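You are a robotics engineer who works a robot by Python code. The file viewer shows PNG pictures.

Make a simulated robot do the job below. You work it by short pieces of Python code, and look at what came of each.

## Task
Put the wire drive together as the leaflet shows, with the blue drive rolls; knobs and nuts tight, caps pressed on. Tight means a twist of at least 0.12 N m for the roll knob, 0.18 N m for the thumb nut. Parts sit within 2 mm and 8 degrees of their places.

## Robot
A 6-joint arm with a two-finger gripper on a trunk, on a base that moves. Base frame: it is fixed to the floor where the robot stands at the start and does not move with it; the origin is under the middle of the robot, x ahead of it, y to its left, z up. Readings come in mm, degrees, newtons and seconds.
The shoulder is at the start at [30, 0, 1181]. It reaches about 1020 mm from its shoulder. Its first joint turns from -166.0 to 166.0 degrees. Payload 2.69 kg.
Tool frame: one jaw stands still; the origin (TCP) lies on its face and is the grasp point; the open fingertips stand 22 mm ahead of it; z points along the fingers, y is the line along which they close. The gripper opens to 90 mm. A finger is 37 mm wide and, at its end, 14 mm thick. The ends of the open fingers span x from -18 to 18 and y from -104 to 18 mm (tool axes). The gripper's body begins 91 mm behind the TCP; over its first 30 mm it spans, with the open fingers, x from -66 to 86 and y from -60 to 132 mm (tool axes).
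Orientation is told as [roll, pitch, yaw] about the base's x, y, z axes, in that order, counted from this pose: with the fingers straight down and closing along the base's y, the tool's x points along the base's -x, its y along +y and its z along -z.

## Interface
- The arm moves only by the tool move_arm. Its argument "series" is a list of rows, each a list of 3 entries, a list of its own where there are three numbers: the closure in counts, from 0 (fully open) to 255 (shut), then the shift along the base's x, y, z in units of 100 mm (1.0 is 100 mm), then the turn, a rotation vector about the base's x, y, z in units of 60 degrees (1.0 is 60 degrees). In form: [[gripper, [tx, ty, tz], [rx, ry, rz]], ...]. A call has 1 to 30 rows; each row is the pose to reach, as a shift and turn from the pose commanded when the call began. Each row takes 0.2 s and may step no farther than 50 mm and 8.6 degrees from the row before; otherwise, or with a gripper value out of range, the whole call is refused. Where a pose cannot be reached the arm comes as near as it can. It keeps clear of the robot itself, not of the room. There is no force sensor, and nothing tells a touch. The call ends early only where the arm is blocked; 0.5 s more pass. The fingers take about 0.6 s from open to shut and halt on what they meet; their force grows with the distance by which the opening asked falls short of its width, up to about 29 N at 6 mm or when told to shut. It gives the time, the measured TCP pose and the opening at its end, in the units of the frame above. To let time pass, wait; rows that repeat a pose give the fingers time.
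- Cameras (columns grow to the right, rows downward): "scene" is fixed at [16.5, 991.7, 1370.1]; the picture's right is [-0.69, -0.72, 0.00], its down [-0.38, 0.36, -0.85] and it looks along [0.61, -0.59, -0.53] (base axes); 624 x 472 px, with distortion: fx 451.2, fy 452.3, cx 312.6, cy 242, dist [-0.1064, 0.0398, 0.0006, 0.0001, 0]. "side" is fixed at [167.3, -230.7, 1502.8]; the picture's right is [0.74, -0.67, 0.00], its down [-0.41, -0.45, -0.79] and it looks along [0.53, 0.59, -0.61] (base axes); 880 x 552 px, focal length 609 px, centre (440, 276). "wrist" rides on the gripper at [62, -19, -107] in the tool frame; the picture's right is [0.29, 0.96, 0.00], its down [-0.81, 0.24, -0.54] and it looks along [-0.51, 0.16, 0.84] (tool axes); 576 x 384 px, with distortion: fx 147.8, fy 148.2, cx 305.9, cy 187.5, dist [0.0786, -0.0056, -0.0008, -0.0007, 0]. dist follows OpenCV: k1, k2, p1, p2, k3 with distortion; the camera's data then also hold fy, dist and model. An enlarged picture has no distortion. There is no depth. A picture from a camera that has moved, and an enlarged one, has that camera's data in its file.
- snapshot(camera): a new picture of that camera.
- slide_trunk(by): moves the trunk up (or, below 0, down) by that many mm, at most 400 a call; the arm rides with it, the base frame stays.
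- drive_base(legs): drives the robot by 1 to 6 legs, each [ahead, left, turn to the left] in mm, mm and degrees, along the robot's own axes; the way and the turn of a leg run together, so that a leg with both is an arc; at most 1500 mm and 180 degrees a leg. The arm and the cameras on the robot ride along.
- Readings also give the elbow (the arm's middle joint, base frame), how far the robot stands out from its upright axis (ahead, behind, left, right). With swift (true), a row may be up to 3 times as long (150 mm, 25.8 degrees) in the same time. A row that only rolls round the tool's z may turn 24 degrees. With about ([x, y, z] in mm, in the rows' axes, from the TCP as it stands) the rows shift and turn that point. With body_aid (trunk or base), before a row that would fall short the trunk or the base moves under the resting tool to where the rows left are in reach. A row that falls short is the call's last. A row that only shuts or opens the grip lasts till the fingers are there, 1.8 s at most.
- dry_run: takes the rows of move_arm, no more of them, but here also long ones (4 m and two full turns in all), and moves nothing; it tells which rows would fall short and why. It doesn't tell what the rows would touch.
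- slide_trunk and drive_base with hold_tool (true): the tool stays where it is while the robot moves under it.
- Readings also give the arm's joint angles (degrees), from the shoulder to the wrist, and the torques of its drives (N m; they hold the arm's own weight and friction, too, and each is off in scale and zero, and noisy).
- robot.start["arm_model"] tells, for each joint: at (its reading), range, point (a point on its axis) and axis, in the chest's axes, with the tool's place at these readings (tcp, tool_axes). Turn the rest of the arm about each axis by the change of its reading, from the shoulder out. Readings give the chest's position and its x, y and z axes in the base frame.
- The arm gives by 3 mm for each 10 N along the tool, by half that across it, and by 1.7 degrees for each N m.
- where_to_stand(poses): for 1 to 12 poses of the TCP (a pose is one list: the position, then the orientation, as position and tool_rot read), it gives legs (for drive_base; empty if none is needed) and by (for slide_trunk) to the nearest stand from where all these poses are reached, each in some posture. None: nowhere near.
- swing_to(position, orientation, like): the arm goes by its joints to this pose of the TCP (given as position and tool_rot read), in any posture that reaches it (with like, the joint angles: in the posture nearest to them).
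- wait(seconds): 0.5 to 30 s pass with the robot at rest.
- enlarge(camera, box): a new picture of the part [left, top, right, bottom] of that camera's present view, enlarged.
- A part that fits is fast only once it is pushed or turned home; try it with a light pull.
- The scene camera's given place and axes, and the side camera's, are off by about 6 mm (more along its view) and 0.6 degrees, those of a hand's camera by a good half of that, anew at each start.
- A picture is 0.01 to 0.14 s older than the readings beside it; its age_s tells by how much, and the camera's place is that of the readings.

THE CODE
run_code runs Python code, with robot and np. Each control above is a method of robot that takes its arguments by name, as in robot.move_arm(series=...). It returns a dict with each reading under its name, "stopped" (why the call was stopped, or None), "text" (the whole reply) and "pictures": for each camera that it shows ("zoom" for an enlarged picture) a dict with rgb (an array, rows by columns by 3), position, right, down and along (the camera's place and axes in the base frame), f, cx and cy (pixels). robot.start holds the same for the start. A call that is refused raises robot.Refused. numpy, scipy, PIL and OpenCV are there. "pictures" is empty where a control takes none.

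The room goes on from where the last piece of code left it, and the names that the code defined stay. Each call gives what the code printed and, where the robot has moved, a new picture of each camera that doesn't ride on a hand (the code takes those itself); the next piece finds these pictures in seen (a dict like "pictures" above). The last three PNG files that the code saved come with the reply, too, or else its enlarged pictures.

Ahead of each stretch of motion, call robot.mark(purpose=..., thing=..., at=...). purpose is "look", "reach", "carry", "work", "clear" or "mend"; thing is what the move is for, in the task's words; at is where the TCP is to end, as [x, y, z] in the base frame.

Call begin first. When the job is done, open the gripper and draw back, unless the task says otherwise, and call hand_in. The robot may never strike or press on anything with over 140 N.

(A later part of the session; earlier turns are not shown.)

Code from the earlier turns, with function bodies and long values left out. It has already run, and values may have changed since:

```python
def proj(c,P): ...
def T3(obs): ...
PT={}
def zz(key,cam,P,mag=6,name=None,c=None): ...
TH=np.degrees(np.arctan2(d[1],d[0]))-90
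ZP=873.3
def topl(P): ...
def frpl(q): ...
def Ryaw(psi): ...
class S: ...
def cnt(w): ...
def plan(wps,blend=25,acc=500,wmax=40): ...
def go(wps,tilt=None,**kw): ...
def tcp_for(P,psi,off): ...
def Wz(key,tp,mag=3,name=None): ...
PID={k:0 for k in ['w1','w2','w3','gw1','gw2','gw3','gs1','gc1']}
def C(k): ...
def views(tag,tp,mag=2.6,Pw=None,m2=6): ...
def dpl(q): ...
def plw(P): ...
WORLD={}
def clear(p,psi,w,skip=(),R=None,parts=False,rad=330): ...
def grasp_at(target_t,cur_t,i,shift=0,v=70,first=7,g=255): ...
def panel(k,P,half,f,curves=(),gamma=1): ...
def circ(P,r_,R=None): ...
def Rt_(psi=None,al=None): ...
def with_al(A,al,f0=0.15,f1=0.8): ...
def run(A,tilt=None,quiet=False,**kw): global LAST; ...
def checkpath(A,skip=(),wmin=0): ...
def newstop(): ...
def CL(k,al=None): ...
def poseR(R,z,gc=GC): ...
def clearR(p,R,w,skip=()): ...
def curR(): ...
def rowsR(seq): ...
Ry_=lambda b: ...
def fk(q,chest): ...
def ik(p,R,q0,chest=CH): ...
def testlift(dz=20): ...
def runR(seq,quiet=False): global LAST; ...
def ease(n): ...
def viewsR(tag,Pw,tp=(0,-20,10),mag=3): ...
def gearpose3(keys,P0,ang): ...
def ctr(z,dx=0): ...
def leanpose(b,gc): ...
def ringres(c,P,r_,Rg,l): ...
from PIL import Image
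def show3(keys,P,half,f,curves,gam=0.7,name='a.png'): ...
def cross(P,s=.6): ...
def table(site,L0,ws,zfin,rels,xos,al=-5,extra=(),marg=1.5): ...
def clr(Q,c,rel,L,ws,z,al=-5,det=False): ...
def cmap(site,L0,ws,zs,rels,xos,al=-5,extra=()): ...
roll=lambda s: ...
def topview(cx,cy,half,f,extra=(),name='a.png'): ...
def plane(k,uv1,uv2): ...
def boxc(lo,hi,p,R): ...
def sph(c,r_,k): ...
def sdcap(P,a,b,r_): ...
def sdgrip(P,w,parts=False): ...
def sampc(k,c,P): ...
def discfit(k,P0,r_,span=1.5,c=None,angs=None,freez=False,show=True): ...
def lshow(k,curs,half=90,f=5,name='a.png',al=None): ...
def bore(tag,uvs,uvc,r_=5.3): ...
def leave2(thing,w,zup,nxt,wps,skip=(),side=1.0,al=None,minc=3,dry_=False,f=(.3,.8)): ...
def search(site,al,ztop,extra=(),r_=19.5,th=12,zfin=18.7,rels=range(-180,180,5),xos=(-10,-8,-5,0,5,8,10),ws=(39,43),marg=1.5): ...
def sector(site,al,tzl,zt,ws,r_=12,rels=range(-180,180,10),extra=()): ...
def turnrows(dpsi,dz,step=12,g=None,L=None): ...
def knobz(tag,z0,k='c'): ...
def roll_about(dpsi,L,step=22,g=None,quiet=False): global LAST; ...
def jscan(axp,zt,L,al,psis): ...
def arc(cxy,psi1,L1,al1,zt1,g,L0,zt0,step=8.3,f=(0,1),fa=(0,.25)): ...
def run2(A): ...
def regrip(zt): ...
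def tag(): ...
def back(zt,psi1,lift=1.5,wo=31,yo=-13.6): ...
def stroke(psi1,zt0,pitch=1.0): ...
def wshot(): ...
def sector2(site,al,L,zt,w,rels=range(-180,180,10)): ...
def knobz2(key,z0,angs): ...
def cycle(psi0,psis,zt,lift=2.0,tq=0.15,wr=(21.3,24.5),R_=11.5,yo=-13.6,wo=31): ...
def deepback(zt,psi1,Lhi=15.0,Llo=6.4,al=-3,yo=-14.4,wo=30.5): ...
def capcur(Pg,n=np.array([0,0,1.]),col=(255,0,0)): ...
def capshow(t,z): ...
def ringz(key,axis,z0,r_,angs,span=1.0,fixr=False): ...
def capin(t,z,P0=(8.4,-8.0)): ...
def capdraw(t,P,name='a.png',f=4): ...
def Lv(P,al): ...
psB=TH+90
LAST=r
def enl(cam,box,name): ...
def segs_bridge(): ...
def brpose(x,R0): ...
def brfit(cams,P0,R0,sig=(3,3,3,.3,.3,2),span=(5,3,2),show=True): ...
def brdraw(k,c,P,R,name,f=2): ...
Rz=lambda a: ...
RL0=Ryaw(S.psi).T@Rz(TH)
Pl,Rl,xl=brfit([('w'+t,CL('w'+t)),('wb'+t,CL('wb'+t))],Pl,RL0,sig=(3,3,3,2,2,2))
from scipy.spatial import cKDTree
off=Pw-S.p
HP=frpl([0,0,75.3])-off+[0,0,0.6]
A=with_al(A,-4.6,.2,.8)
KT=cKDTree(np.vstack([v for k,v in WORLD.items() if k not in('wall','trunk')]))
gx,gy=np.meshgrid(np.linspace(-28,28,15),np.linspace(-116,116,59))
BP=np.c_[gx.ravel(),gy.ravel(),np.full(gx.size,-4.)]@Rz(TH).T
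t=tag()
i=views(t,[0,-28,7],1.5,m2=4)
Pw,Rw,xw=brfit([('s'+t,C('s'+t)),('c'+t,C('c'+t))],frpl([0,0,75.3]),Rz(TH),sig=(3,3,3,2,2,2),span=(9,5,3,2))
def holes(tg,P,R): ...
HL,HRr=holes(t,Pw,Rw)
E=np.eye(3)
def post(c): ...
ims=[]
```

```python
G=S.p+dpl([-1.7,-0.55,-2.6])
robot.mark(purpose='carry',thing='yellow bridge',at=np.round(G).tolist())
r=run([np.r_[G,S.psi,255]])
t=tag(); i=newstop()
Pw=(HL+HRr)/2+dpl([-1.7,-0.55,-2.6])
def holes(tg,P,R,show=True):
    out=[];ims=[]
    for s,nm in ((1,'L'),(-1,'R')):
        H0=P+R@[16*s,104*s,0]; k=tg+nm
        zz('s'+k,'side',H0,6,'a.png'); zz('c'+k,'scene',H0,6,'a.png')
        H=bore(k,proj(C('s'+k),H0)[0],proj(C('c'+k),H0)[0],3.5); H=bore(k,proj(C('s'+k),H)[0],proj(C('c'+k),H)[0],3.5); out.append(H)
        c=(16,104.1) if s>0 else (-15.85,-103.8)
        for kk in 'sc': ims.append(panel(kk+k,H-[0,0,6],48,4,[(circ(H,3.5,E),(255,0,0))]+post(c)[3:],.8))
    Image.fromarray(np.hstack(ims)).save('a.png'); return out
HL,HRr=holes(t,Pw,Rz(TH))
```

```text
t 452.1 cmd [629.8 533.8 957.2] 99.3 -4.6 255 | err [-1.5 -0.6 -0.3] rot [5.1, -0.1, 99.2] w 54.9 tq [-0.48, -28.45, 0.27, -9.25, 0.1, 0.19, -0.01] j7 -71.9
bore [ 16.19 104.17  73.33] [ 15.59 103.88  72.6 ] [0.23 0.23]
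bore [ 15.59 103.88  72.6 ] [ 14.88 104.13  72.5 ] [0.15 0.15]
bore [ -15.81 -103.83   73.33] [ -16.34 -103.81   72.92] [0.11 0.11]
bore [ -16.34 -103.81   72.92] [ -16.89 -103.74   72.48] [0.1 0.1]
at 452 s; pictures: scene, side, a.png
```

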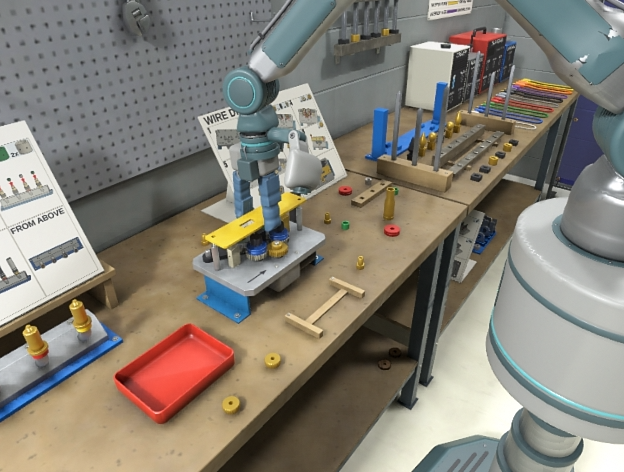

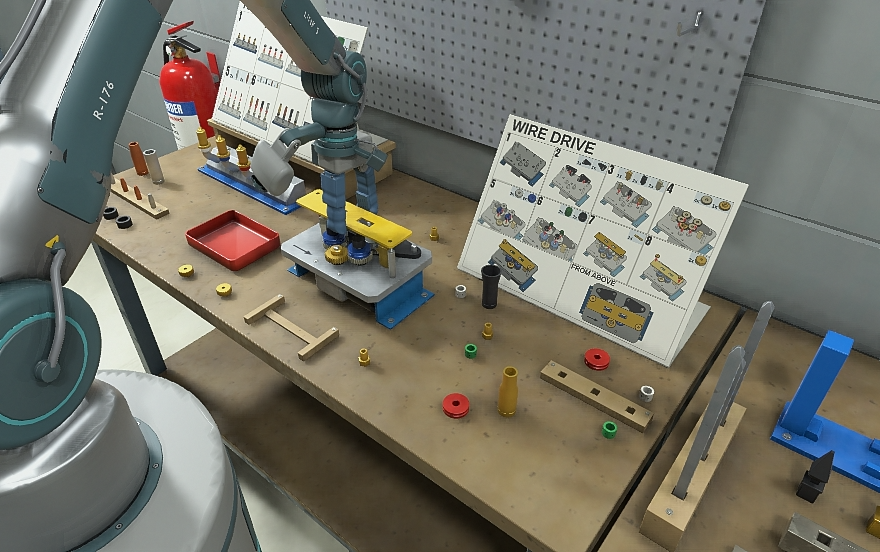

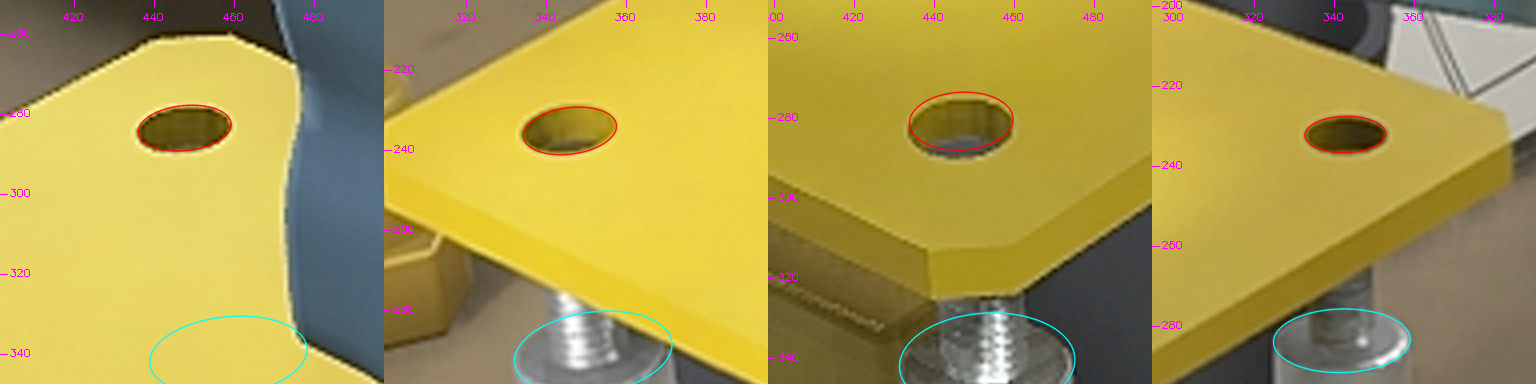

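```python
G1=S.p+dpl([0.6,0,-0.6]); G=S.p+dpl([0.6,0,-5.5])
robot.mark(purpose='carry',thing='yellow bridge',at=np.round(G).tolist())
r=run([np.r_[G1,S.psi,255],np.r_[G1+[0,0,-2.2],S.psi,255],np.r_[G,S.psi,255]])
t=tag(); i=views(t,[0,-28,7],1.5,m2=4)
Pw,Rw,xw=brfit([('s'+t,C('s'+t)),('c'+t,C('c'+t))],frpl([0,0,67.5]),Rz(TH),sig=(3,3,3,2,2,2),span=(9,5,3,2)); print(topl(Pw))
```

```text
t 452.9 cmd [630.4 533.9 951.7] 99.3 -4.6 255 | err [-1.8  0.1 -1.5] rot [5.1, -0.1, 99.2] w 54.9 tq [-0.04, -28.35, 0.06, -8.76, 0.19, 0.06, -0.04] j7 -72.0
bridge [ 6.5545e+02  5.3747e+02  9.4249e+02  8.0000e-02 -6.4000e-01 -3.0000e-01] n [89, 88] mad 0.21
[-0.3025282   0.39398068 67.45195773]
at 453 s; pictures: scene, side, a.png, b.png, c.png
```

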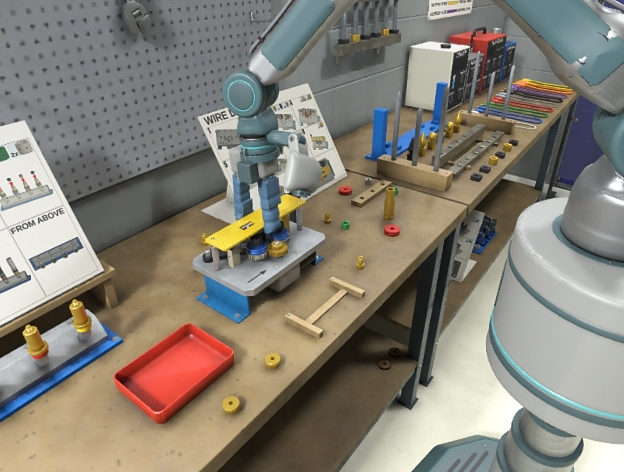

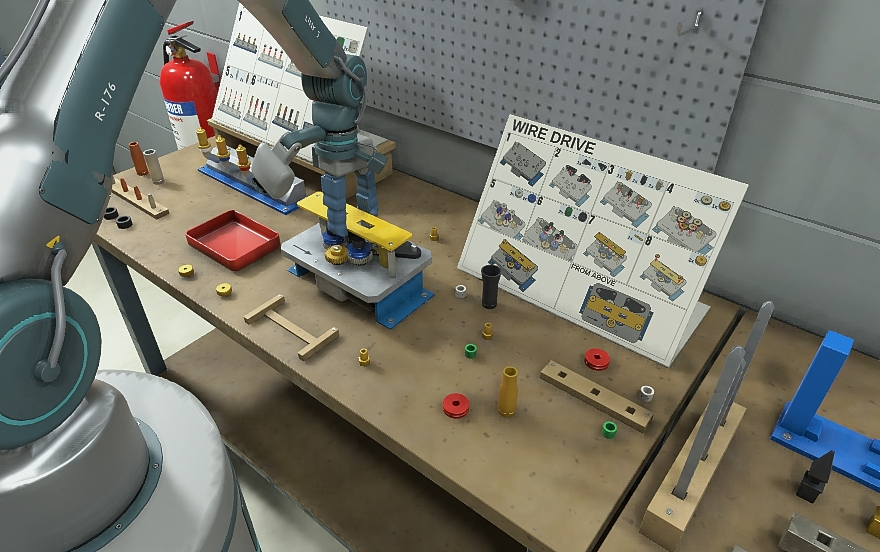

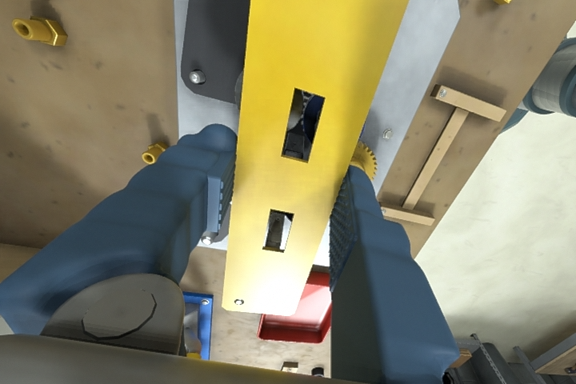

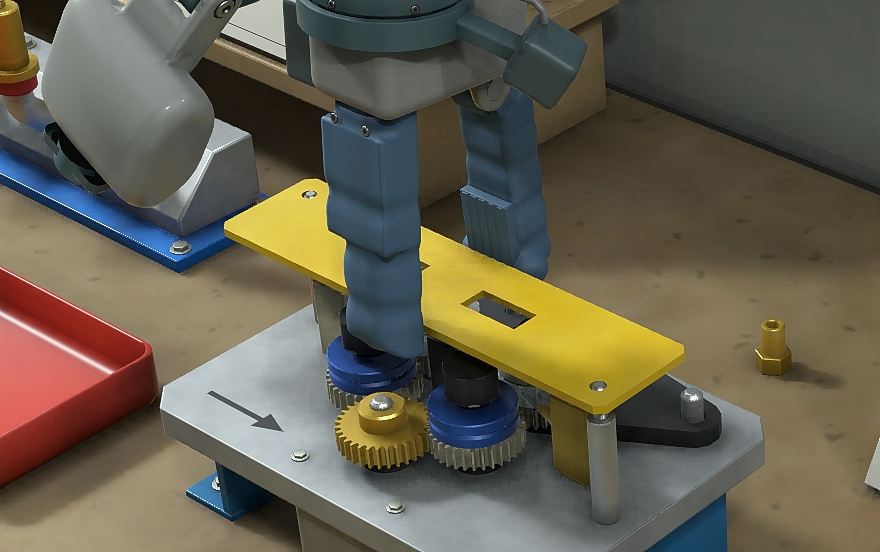

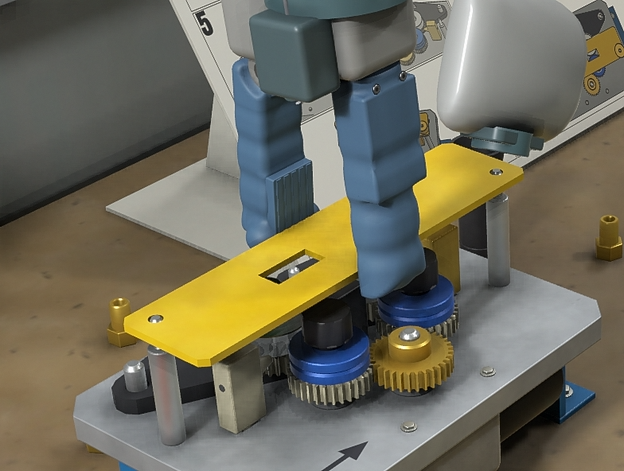

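```python
G=S.p+dpl([0.2,-0.1,-12.0])
robot.mark(purpose='carry',thing='yellow bridge',at=np.round(G).tolist())
r=go([(G,S.psi,255,30)])
t=tag(); i=views(t,[0,-28,7],1.5,m2=4)
Pw,Rw,xw=brfit([('s'+t,C('s'+t)),('c'+t,C('c'+t))],frpl([0,0,56.3]),Rz(TH),sig=(3,3,3,2,2,2),span=(9,5,3,2)); print(topl(Pw))
N1=PT['nut1']; N2=PT['nut2']
zz('sN','side',(N1+N2)/2,6,'a.png'); zz('cN','scene',(N1+N2)/2,6,'c.png')
```

```text
t 453.9 cmd [630.6 533.9 939.7] 99.3 -4.6 255 | err [-0.9 -0.7 -1.1] rot [5.0, 0.0, 99.2] w 54.9 tq [-0.3, -26.36, 0.24, -7.42, -0.02, 0.06, 0.03] j7 -72.0
bridge [ 6.5536e+02  5.3693e+02  9.3131e+02 -2.0000e-02 -7.1000e-01 -1.6000e-01] n [90, 81] mad 0.2
[-0.47790776 -0.12006444 56.27114311]
at 454 s; pictures: scene, side, b.png, a.png, c.png
```

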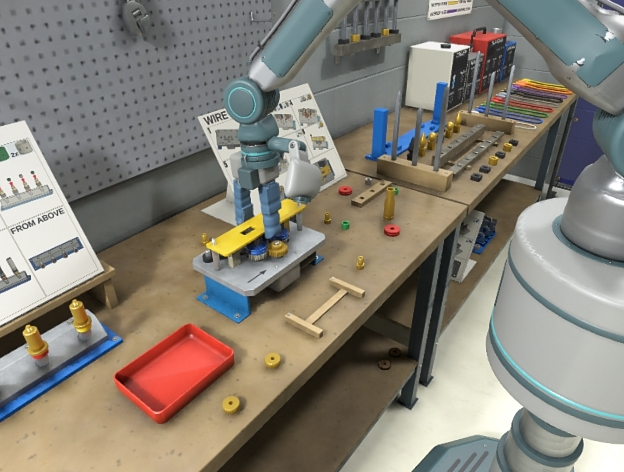

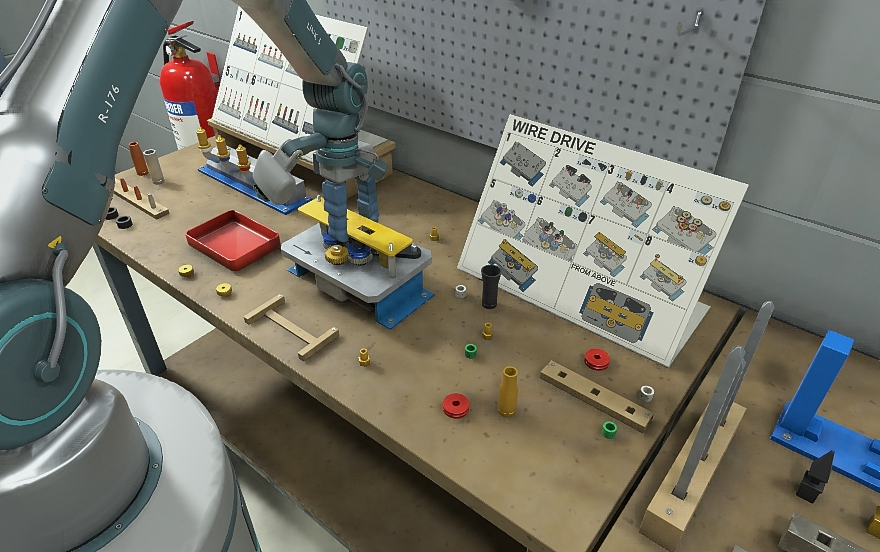

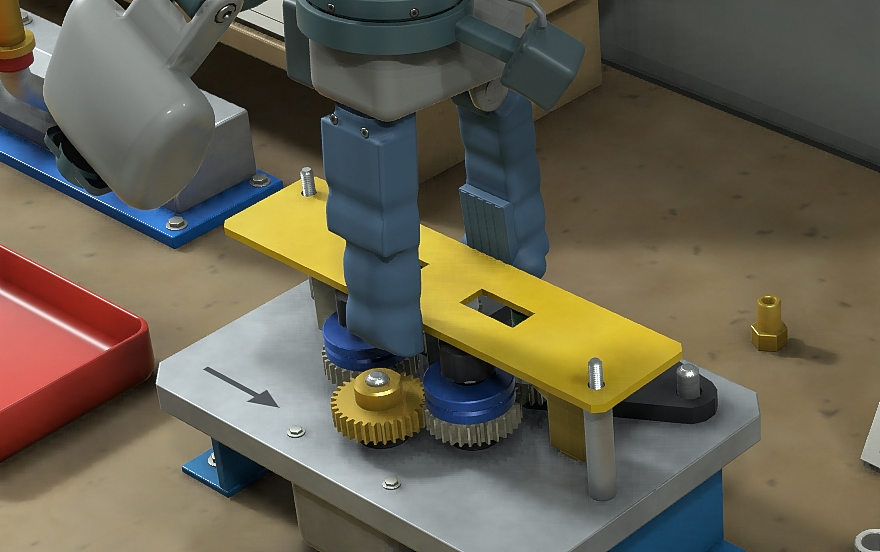

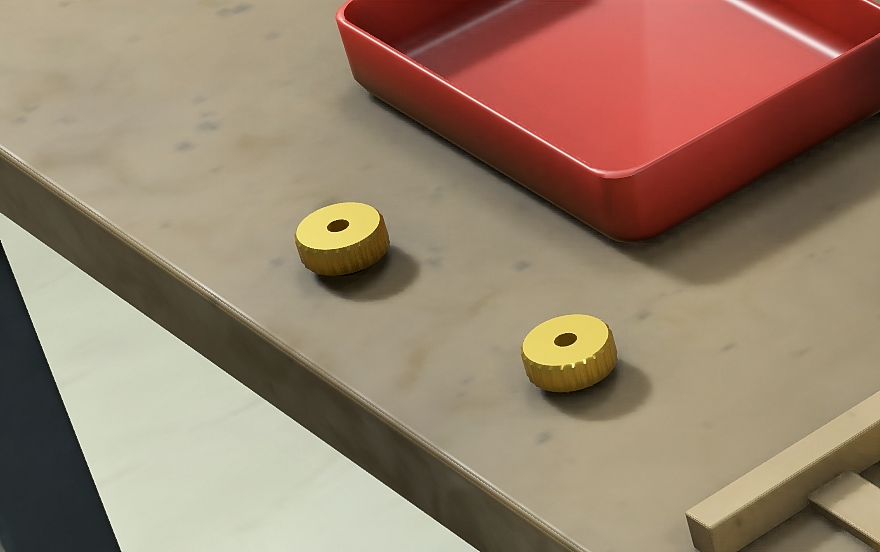

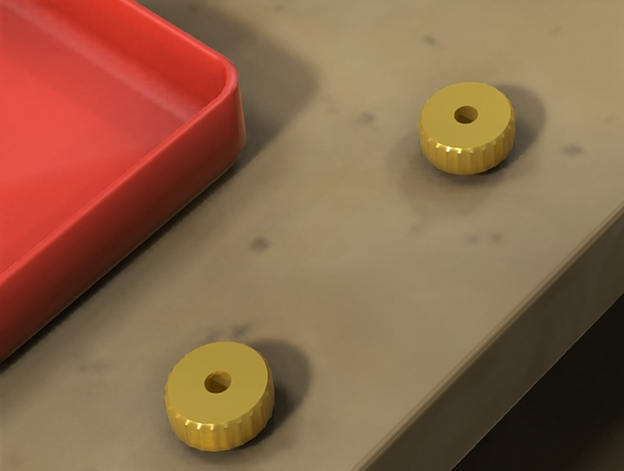

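```python
def nutcur(Pg,Rr=np.eye(3)):
    n=Rr[:,2]; return [(circ(Pg,3.1,Rr),(255,0,0)),(circ(Pg,12,Rr),(255,0,0)),(circ(Pg-1*n,13,Rr),(0,0,255)),(circ(Pg-10*n,13,Rr),(0,0,255)),(circ(Pg-14*n,7,Rr),(0,255,255))]
N1=bore('N',(565.5,339.5),(466,115),3.1); N2=bore('N',(338,225.5),(218,382),3.1)
ims=[panel(k,N-[0,0,5],64,3,nutcur(N),.7) for N in (N1,N2) for k in ('sN','cN')]
ims2=[panel(k,N-[0,0,5],64,3,[],.5) for N in (N1,N2) for k in ('sN','cN')]
Image.fromarray(np.vstack([np.hstack(ims),np.hstack(ims2)])).save('a.png'); print(N1,N2)
CHn=np.array(LAST['chest position']); qn=np.array(LAST['joint angles'])
def jscan2(axp,zt,L,al,psis):
    out=[]
    for ps in psis:
        P=np.r_[axp[:2],zt]-Ryaw(ps)@L; q=qn.copy(); q[4]=0; az=np.degrees(np.arctan2(P[1]-247,P[0]-126)); q[0]=-az; q[6]=az-ps
        q=ik(P,Rt_(ps,al),q,CHn); out.append((ps,round(q[4]),round(q[5]),round(q[6])))
    return out
POST={'L':frpl([16,104.1,0]),'R':frpl([-15.85,-103.8,0])}
for k in 'LR': print(k,jscan2(POST[k],ZP+72,np.array([0,-12,10.]),-7,[205,200,195,190,185,180,175,90,0,-120,-125,-130,-135,-140,-145,-150]))
print(jscan2(N1,814,np.array([0,-15,10.]),-7,[180,190,200])); print(jscan2(N2,814,np.array([0,-15,10.]),-7,[180,190,200]))
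```

```text
bore [-176.27  169.32  -61.28] [-176.26  169.37  -61.1 ] [0.19 0.19]
bore [-186.3   274.59  -61.24] [-186.3   274.7   -61.12] [0.24 0.24]
[454.76830322 676.17160151 813.94637859] [428.03903823 778.54657682 813.92680666]
L [(205, -8, 53, -162), (200, -8, 54, -157), (195, -8, 55, -152), (190, -7, 56, -147), (185, -7, 56, -143), (180, -7, 57, -138), (175, -6, 57, -134), (90, 5, 59, -57), (0, 8, 46, 30), (-120, -9, 48, 164), (-125, -9, 48, 169), (-130, -9, 49, 174), (-135, -9, 50, 179), (-140, -9, 51, 184), (-145, -9, 52, 189), (-150, -9, 52, 194)]
R [(205, -11, 39, -175), (200, -11, 39, -170), (195, -11, 40, -166), (190, -11, 41, -161), (185, -10, 42, -156), (180, -10, 42, -152), (175, -9, 43, -147), (90, 3, 47, -73), (0, 11, 36, 9), (-120, -10, 33, 149), (-125, -10, 34, 154), (-130, -11, 35, 160), (-135, -11, 35, 165), (-140, -11, 36, 170), (-145, -11, 37, 175), (-150, -11, 38, 180)]
[(180, -8, 31, -119), (190, -10, 30, -127), (200, -12, 29, -136)]
[(180, -5, 42, -115), (190, -7, 41, -123), (200, -8, 40, -132)]
at 454 s; pictures: a.png
```

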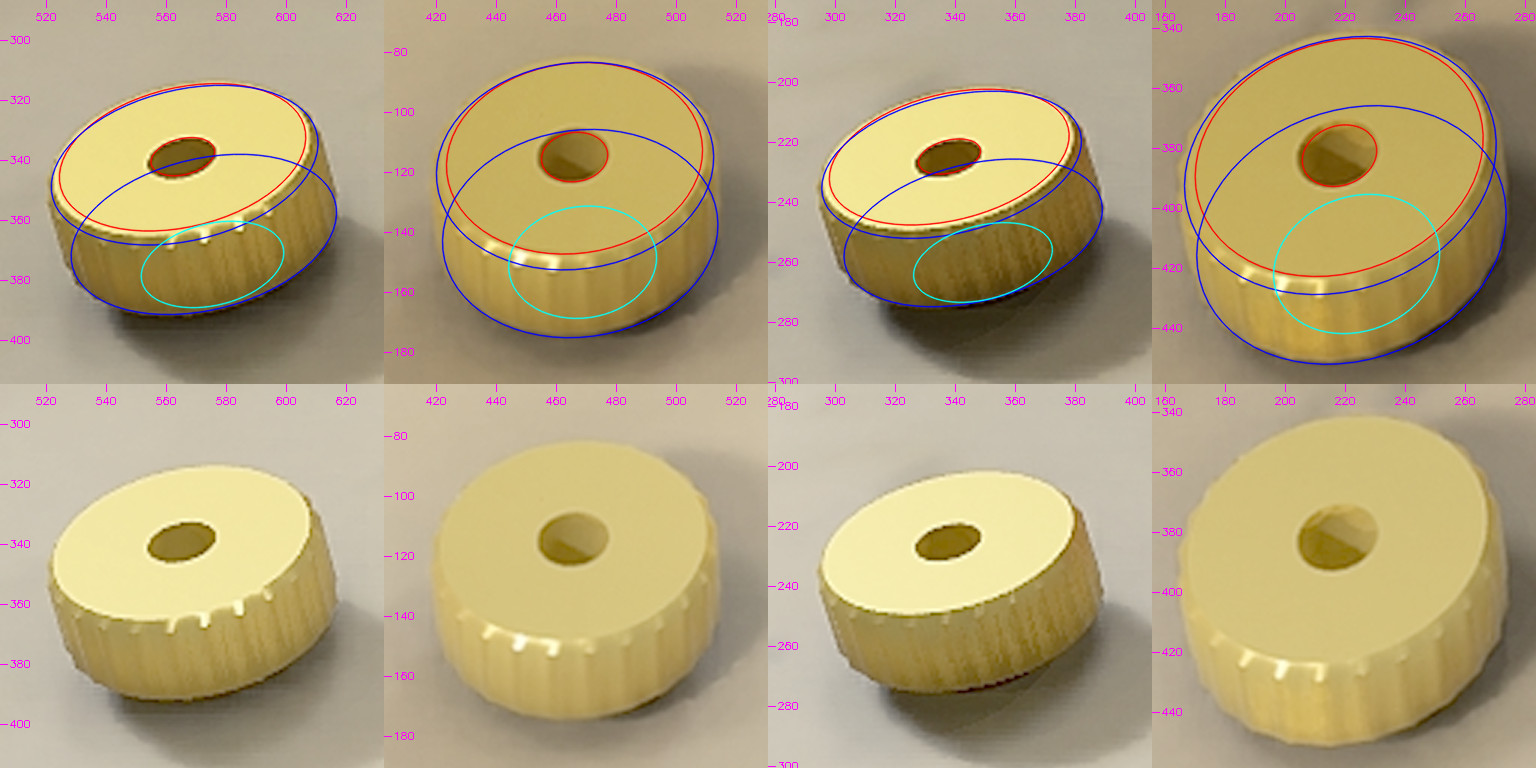

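```python
gx,gy=np.meshgrid(np.linspace(-28,28,29),np.linspace(-116,116,117)); WORLD['on_br']=plw(np.vstack([np.c_[gx.ravel(),gy.ravel(),np.full(gx.size,z)] for z in (52.2,56.2)]))
gx,gy=np.meshgrid(np.linspace(-205,-121,20),np.linspace(-78,78,30)); WORLD['rests']=plw(np.c_[gx.ravel(),gy.ravel(),np.full(gx.size,-60.)])
LN=np.array([0,-15.2,10.0]); psN=194
HN=tcp_for(N1,psN,LN)+[0.8,0.8,25]
wps=[([560,600,975],145,cnt(45),220,50),([HN[0]+3,HN[1]-3,905],188,cnt(33.5),220,30),(HN,psN,cnt(33.5),130)]
A=leave2('yellow bridge',64,975,'first thumb nut',wps,skip=('on_br',),side=2.5,al=-7,dry_=True); print(len(A)); print(checkpath(A[1:]))
print([clear(HN-[0,0,dz],psN,33.5,skip=('nut1',),R=Rt_(psN,-7)) for dz in (0,25)])
for k,p0,p1 in (('R',194,-135),('L',209,-122)):
    res=[(clear(tcp_for(np.r_[POST[k][:2],ZP+70.2],ps,[0,-11.7,10]),ps,33,skip=('on_br','pins'),R=Rt_(ps,-7)),ps) for ps in range(p0,p1,-10)]
    print(k,min((a[0],p) for a,p in res),min((a[1],p) for a,p in res))
```

```text
path 16 rows [(2.8, 'on_kL', 0, [629.0, 534.0, 944.0, 99.0]), (91.3, 'plate', 0, [459.0, 662.0, 849.0, 194.0])]
every row is in reach
16
path 15 rows [(1.9, 'on_br', 0, [628.0, 535.0, 954.0, 100.0]), (91.3, 'plate', 0, [459.0, 662.0, 849.0, 194.0])]
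1.9
[[(49.9, 'nut2', 1), (91.3, 'plate', 0)], [(45.2, 'nut2', 1), (75.2, 'plate', 0)]]
R ((17.0, 'gR', 2), 134) ((99, '', 0), -126)
L ((17.0, 'gL', 2), -51) ((99, '', 0), -121)
at 454 s; pictures: scene, side
```

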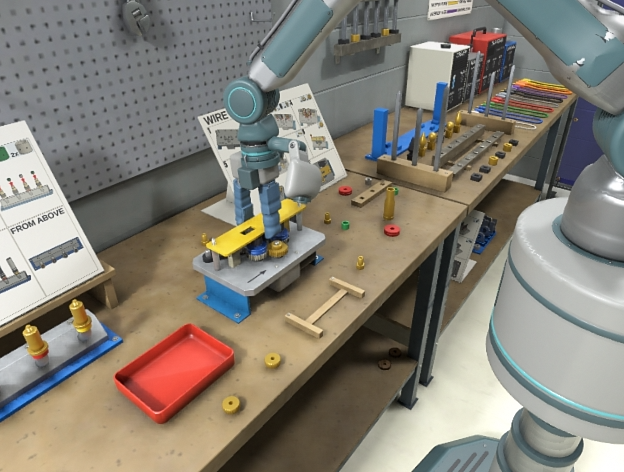

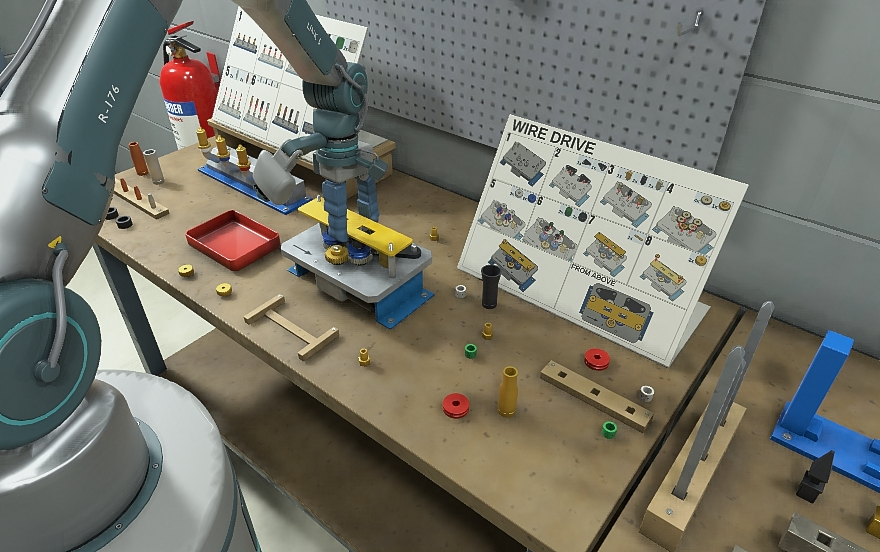

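```python
wps=[([560,600,980],145,cnt(45),220,50),([HN[0]+3,HN[1]-3,905],188,cnt(33.5),220,30),(HN,psN,cnt(33.5),130)]
r=leave2('yellow bridge',64,992,'first thumb nut',wps,skip=('on_br',),side=3,al=-7,minc=2)
t=tag(); i=views(t,LN+[0,0,25],2.6)
zact=LAST['position'][2]-814.0; print(zact)
P,rr=discfit('w'+t,[0,-15.2,zact],12.4,2.0); Pb,rb=discfit('w'+t,P,3.25,1.0)
zz('sBr2','side',frpl([0,0,56]),4,'b.png'); zz('cBr2','scene',frpl([0,0,56]),4,'c.png')
Pw,Rw,xw=brfit([('sBr2',C('sBr2')),('cBr2',C('cBr2'))],frpl([0,0,56.3]),Rz(TH),sig=(3,3,3,2,2,2),span=(9,5,3,2)); print(topl(Pw))
```

```text
path 16 rows [(3.0, 'on_kL', 0, [629.0, 534.0, 944.0, 99.0]), (91.3, 'plate', 0, [459.0, 662.0, 849.0, 194.0])]
t 458.7 cmd [459.2 662.2 848.9] 194.0 -7.0 160 | err [-2.9 -0.6 -2.5] rot [7.7, -0.3, -166.1] w 33.6 tq [-0.4, -27.47, 0.13, -6.17, -0.05, 0.12, 0.02] j7 -130.5
32.39999999999998
w155 [  2.84 -15.8   32.4 ] r 12.5 n 48 mad 0.068
w155 [  2.94 -15.79  32.4 ] r 3.36 n 48 mad 0.06
bridge [ 6.5597e+02  5.3704e+02  9.3124e+02 -3.0000e-02  1.0000e-01  1.5000e-01] n [120, 35] mad 0.12
[ 0.14340808 -0.11509134 56.19713106]
at 459 s; pictures: scene, side, a.png, b.png, c.png
```

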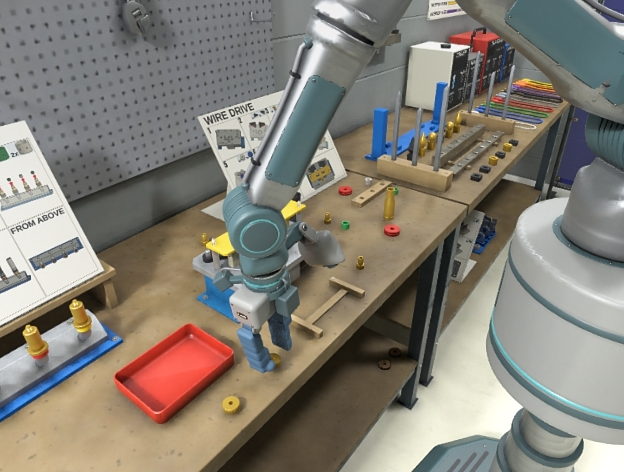

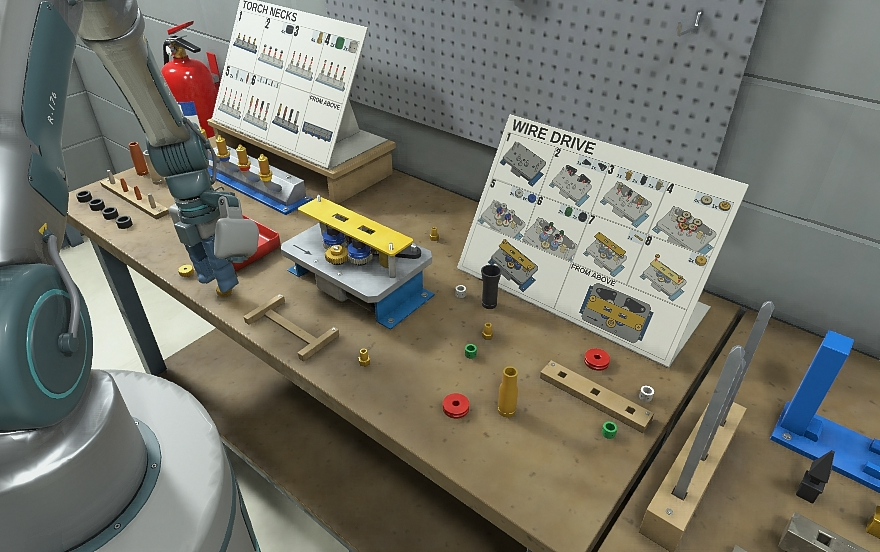

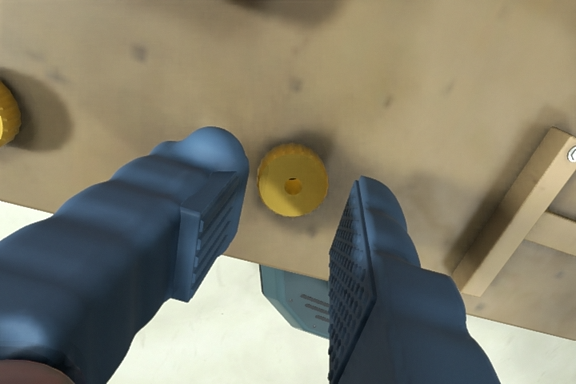

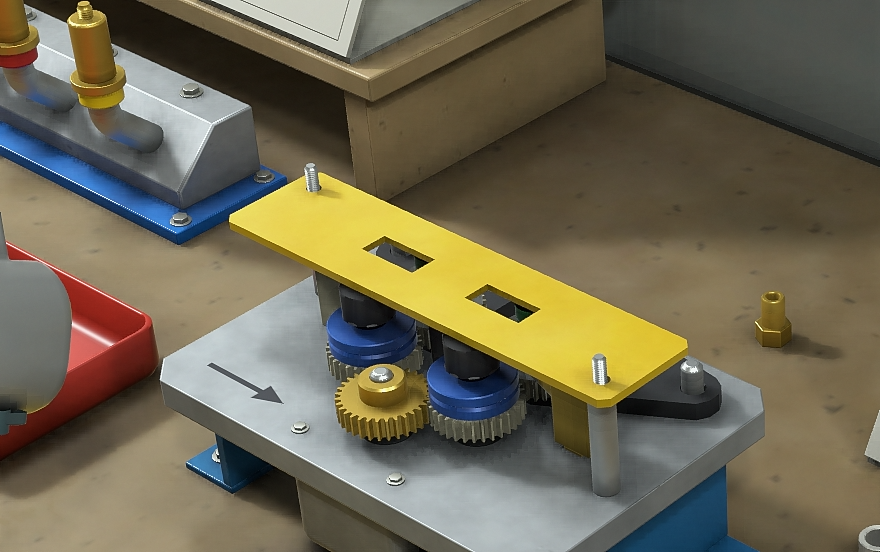

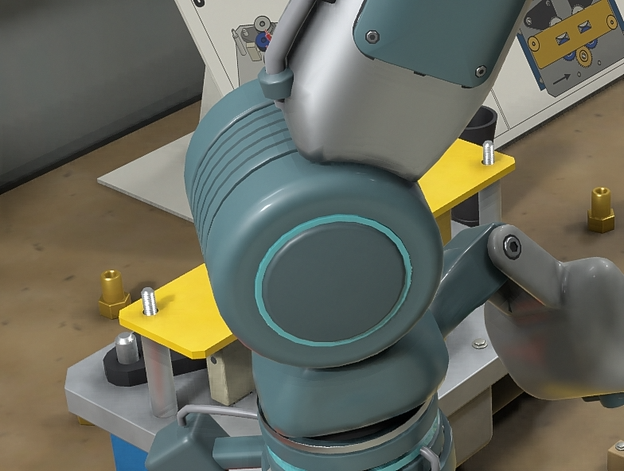

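```python
A=grasp_at([0.9,-15.2,8.8],[2.9,-15.8,32.4],i,shift=3.3,v=70,first=7)
robot.mark(purpose='reach',thing='first thumb nut',at=np.round(A[-1,:3]).tolist())
r=run(A)
t=tag(); i=views(t,[0,-11.7,10],3.0)
zact=LAST['position'][2]-814.0; print(zact)
P,rr=discfit('w'+t,[0,-11.7,zact],12.45,2.0,freez=True); Pb,rb=discfit('w'+t,P,3.3,1.0)
```

```text
t 460.6 cmd [460.2 666.5 825.3] 194.0 -7.0 255 | err [-2.2 -1.  -3.2] rot [7.4, 0.1, -166.2] w 25.0 tq [-0.14, -27.38, 0.17, -6.12, -0.15, 0.25, 0.02] j7 -129.6
8.100000000000023
w156 [  0.45 -12.15   8.06] r 12.45 n 48 mad 0.077
w156 [  0.67 -12.38   8.06] r 3.09 n 48 mad 0.121
at 461 s; pictures: scene, side, a.png, b.png, c.png
```

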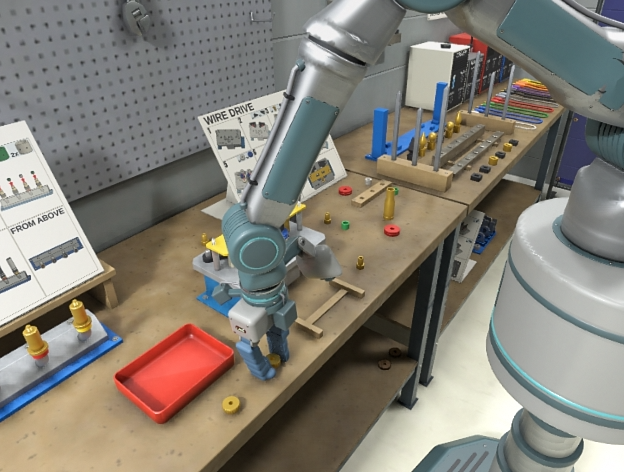

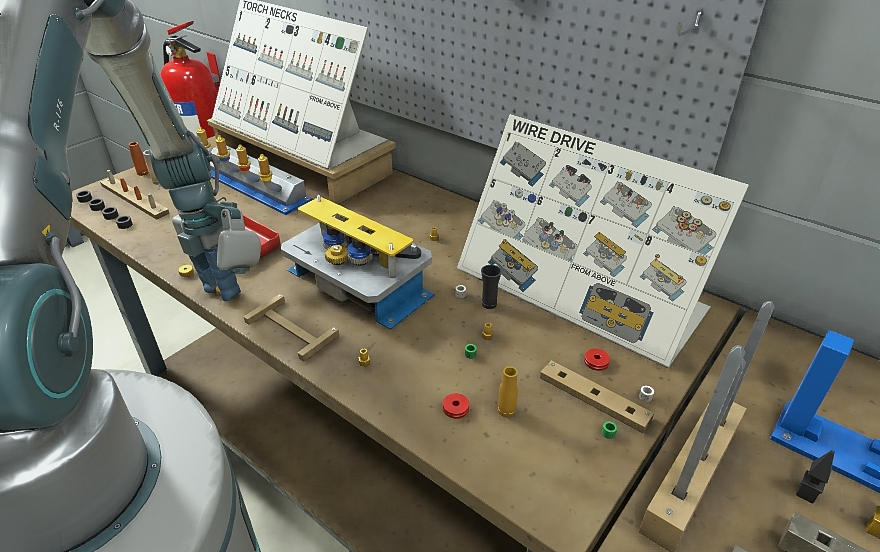

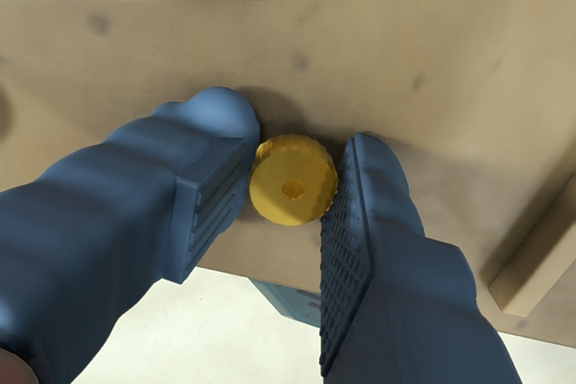

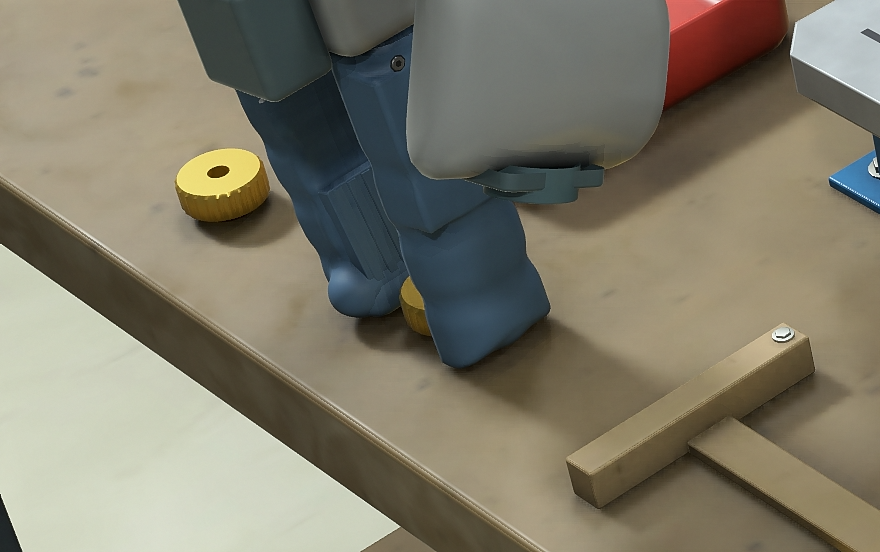

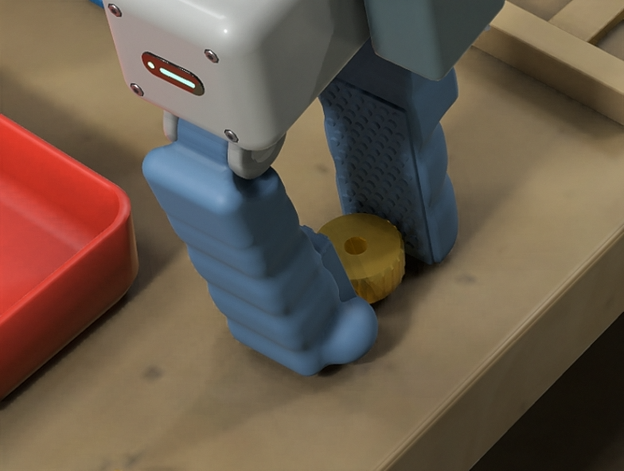

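```python
WORLD.pop('nut1',None); GL=np.array([0.45,-12.15,8.06])
PR=np.r_[POST['R'][:2],ZP+68+14+4.5]; HP=tcp_for(PR,psN,GL)+[0.8,0.6,1.0]
robot.mark(purpose='carry',thing='first thumb nut',at=np.round(HP).tolist())
testlift(15)
A=plan([([S.p[0],S.p[1]-5,905],psN,255,200,40),([545,545,992],psN,255,240,60),([HP[0],HP[1],992],psN,255,220,14),(HP,psN,255,60)])
assert checkpath(A,wmin=26)>5
r=run(A)
t=tag(); i=views(t,GL,3.0)
P,rr=discfit('w'+t,GL,12.45,2.0,freez=True)
Pg=PR.copy(); show3(['s'+t,'c'+t],Pg-[0,0,14],[80,72],[5,5],nutcur(Pg)+post((-15.85,-103.8))[:2],gam=.6,name='b.png')
```

```text
t 461.4 cmd [460.2 666.5 840.3] 194.0 -7.0 255 | err [-2.7  0.2 -0.2] rot [7.4, 0.1, -166.2] w 25.0 tq [-0.11, -28.18, 0.06, -6.42, 0.02, 0.22, -0.01] j7 -130.1
path 12 rows [(12.9, 'pins', 0, [660.0, 421.0, 971.0, 194.0]), (88.0, 'plate', 0, [460.0, 666.0, 845.0, 194.0])]
t 464.3 cmd [660.  420.8 970.6] 194.0 -7.0 255 | err [-0.9 -1.1 -0.7] rot [7.6, -0.1, -166.2] w 25.0 tq [-0.96, -25.31, 0.11, -8.45, -0.05, 0.0, 0.05] j7 -164.1
w157 [  0.28 -12.15   8.4 ] r 12.45 n 48 mad 0.037
at 464 s; pictures: scene, side, a.png, c.png, b.png
```

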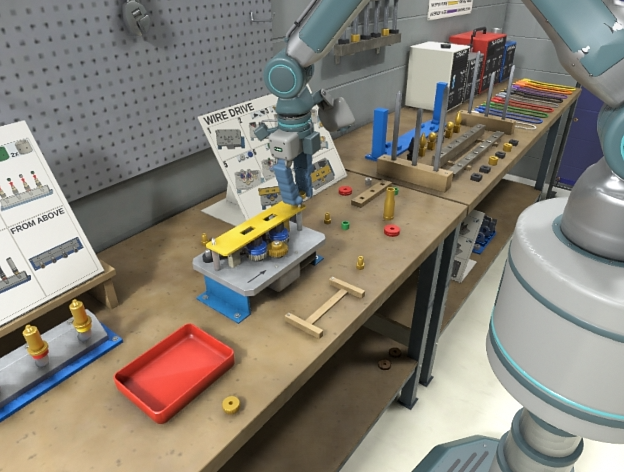

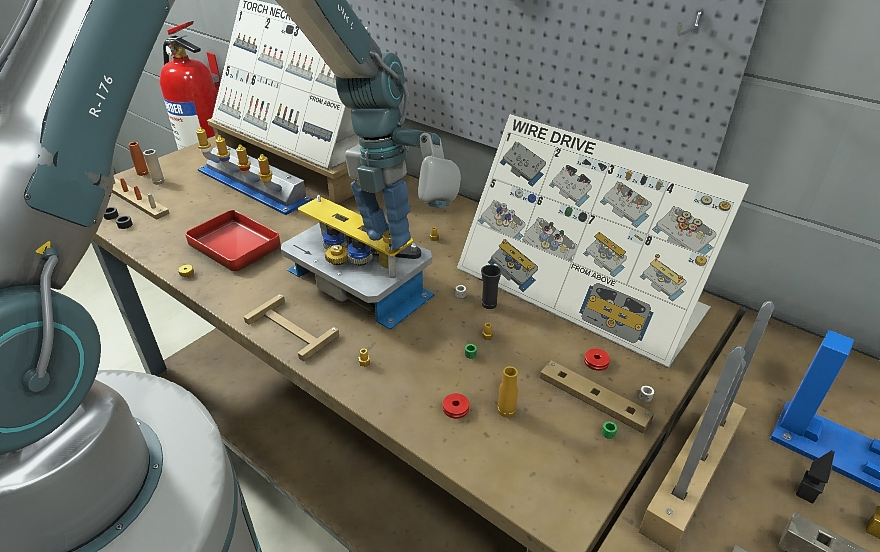

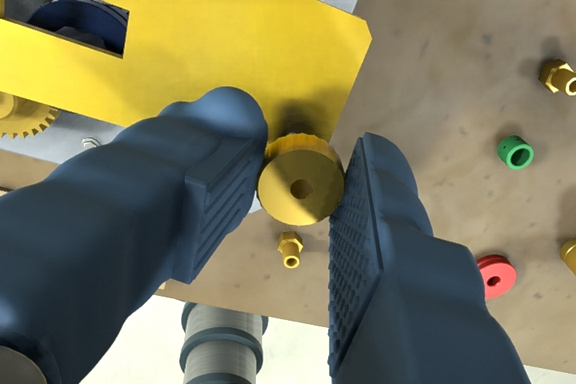

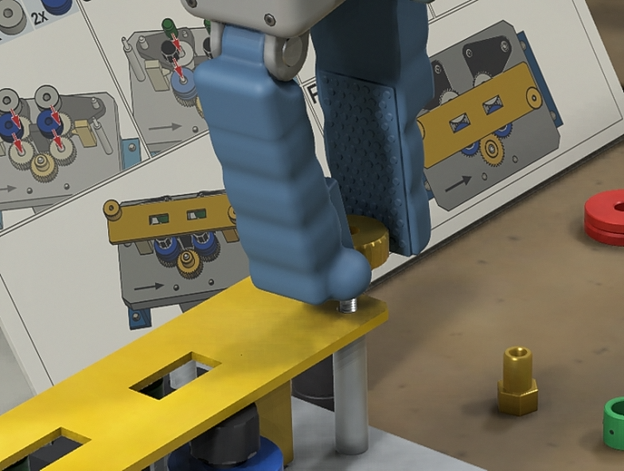

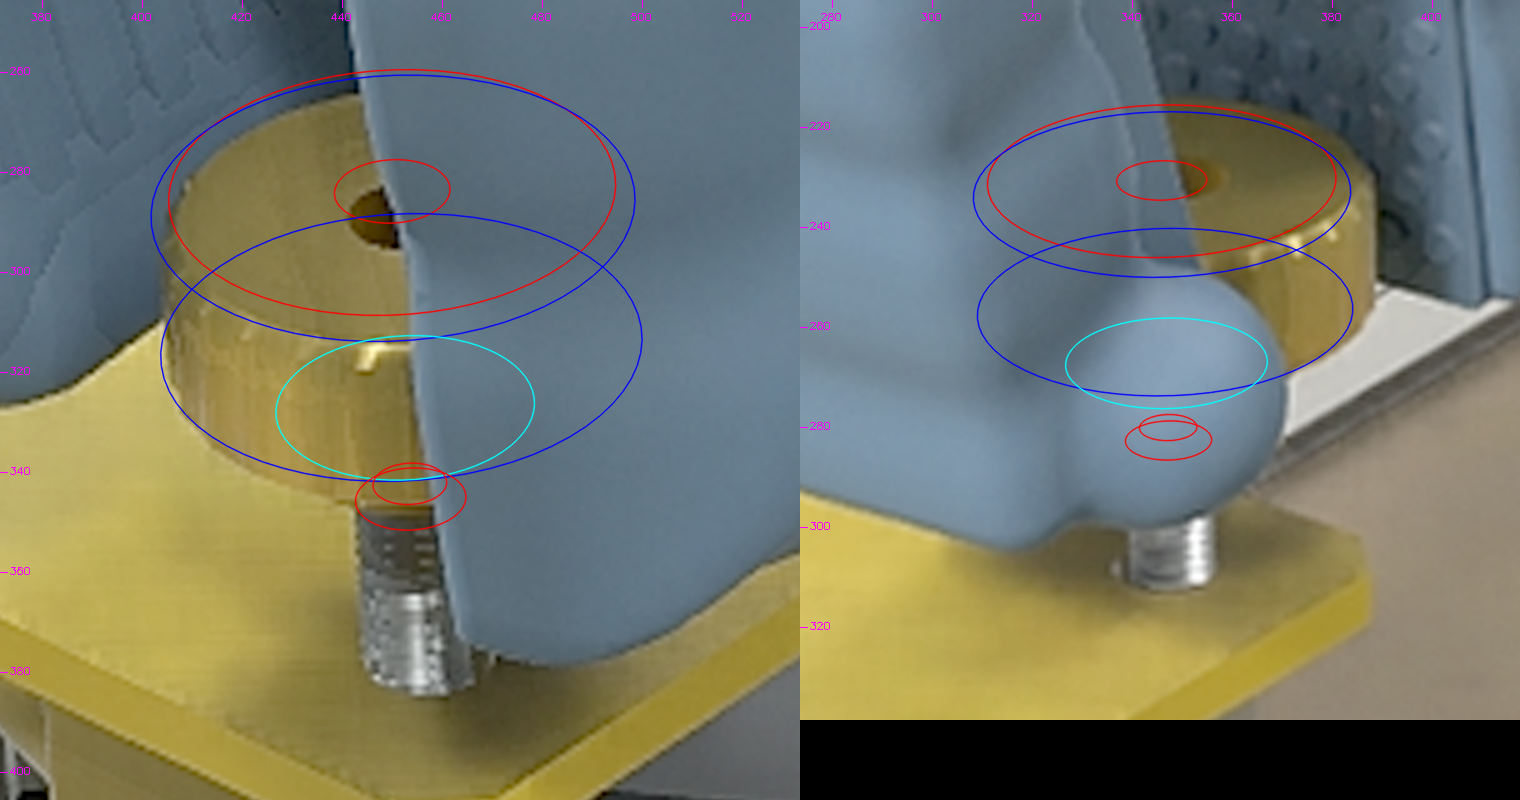

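```python
cs,cc=C('s'+t),C('c'+t)
H,e=T3({'s'+t:proj(cs,Pg)[0]+np.array([13,27])/5,'c'+t:proj(cc,Pg)[0]+np.array([23,-2])/5}); print('nut',topl(H),e)
def nutcur(Pg,Rr=np.eye(3)):
    n=Rr[:,2]; return [(circ(Pg,3.25,Rr),(255,0,0)),(circ(Pg,12.45,Rr),(255,0,0)),(circ(Pg-9.7*n,13,Rr),(0,0,255))]
show3(['s'+t,'c'+t],Pg-[0,0,14],[80,72],[5,5],nutcur(H)+[(circ(np.r_[POST['R'][:2],ZP+56.2],3,E),(0,255,255))],gam=.6,name='b.png')
```

```text
nut [ -16.62059049 -105.50370365   86.05400951] [np.float64(0.17019486020106206), np.float64(0.17019486020101227)]
at 464 s; pictures: b.png
```

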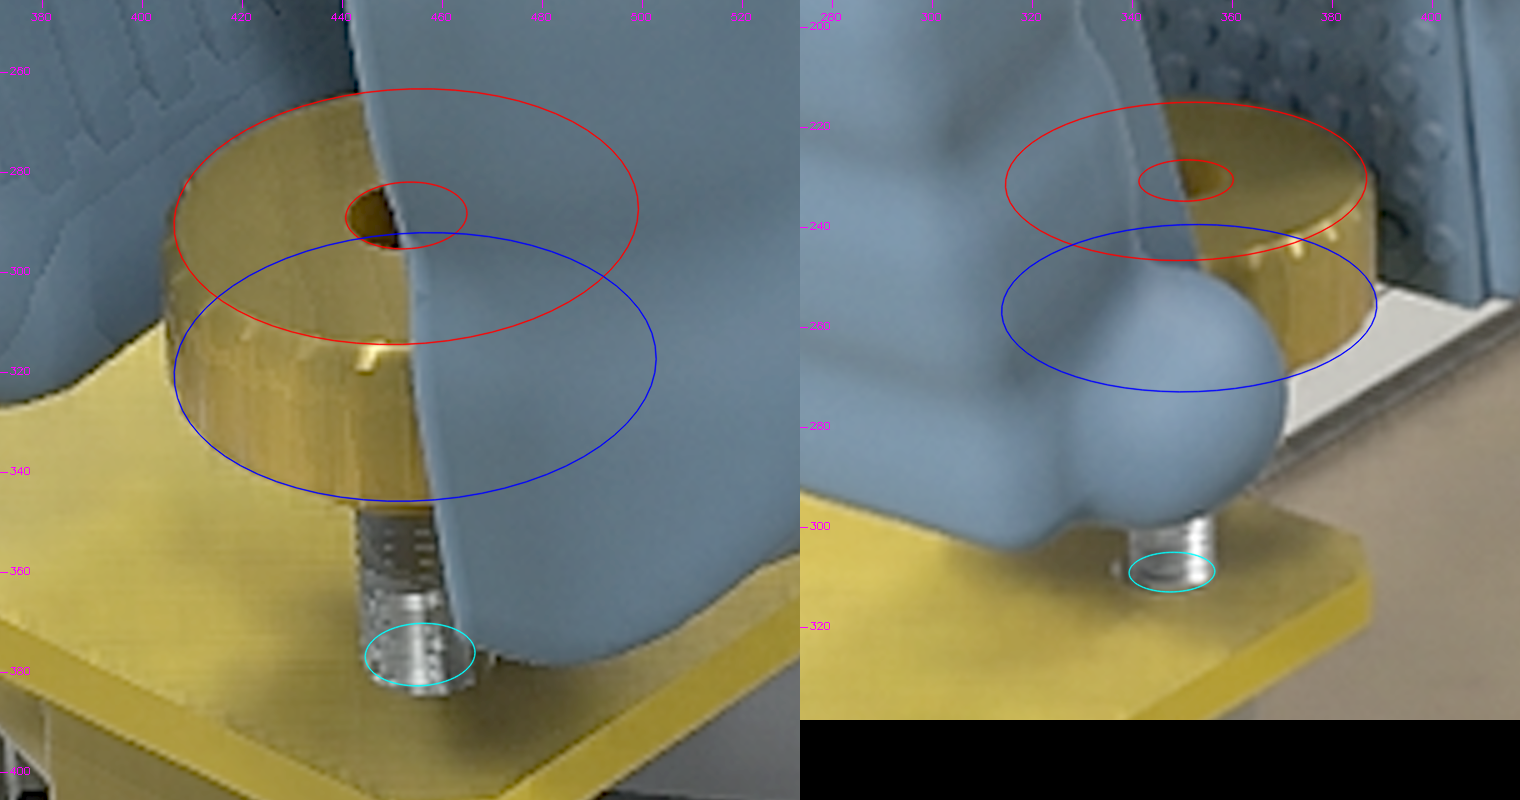

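```python
d=dpl([0.6,1.4,0]); G1=S.p+d+[0,0,-1.5]; G=S.p+d+[0,0,-7.0]
robot.mark(purpose='carry',thing='first thumb nut',at=np.round(G).tolist())
r=run([np.r_[G1,S.psi,255],np.r_[G1+[0,0,-1.5],S.psi,255],np.r_[G1+[0,0,-3.5],S.psi,255],np.r_[G,S.psi,255]])
t=tag(); i=views(t,GL,3.0)
P,rr=discfit('w'+t,GL,12.45,2.0,freez=True)
Pg=np.r_[frpl([-16,-104,0])[:2],ZP+79]; show3(['s'+t,'c'+t],Pg-[0,0,14],[80,72],[5,5],nutcur(Pg),gam=.6,name='b.png')
```

```text
t 465.5 cmd [660.4 422.3 963.6] 194.0 -7.0 255 | err [-1.2 -0.1 -1.9] rot [7.6, -0.2, -166.2] w 25.0 tq [-0.02, -26.6, 0.17, -8.31, -0.19, 0.02, -0.02] j7 -163.8
w158 [  0.37 -12.16   8.25] r 12.45 n 48 mad 0.037
at 465 s; pictures: scene, side, a.png, c.png, b.png
```

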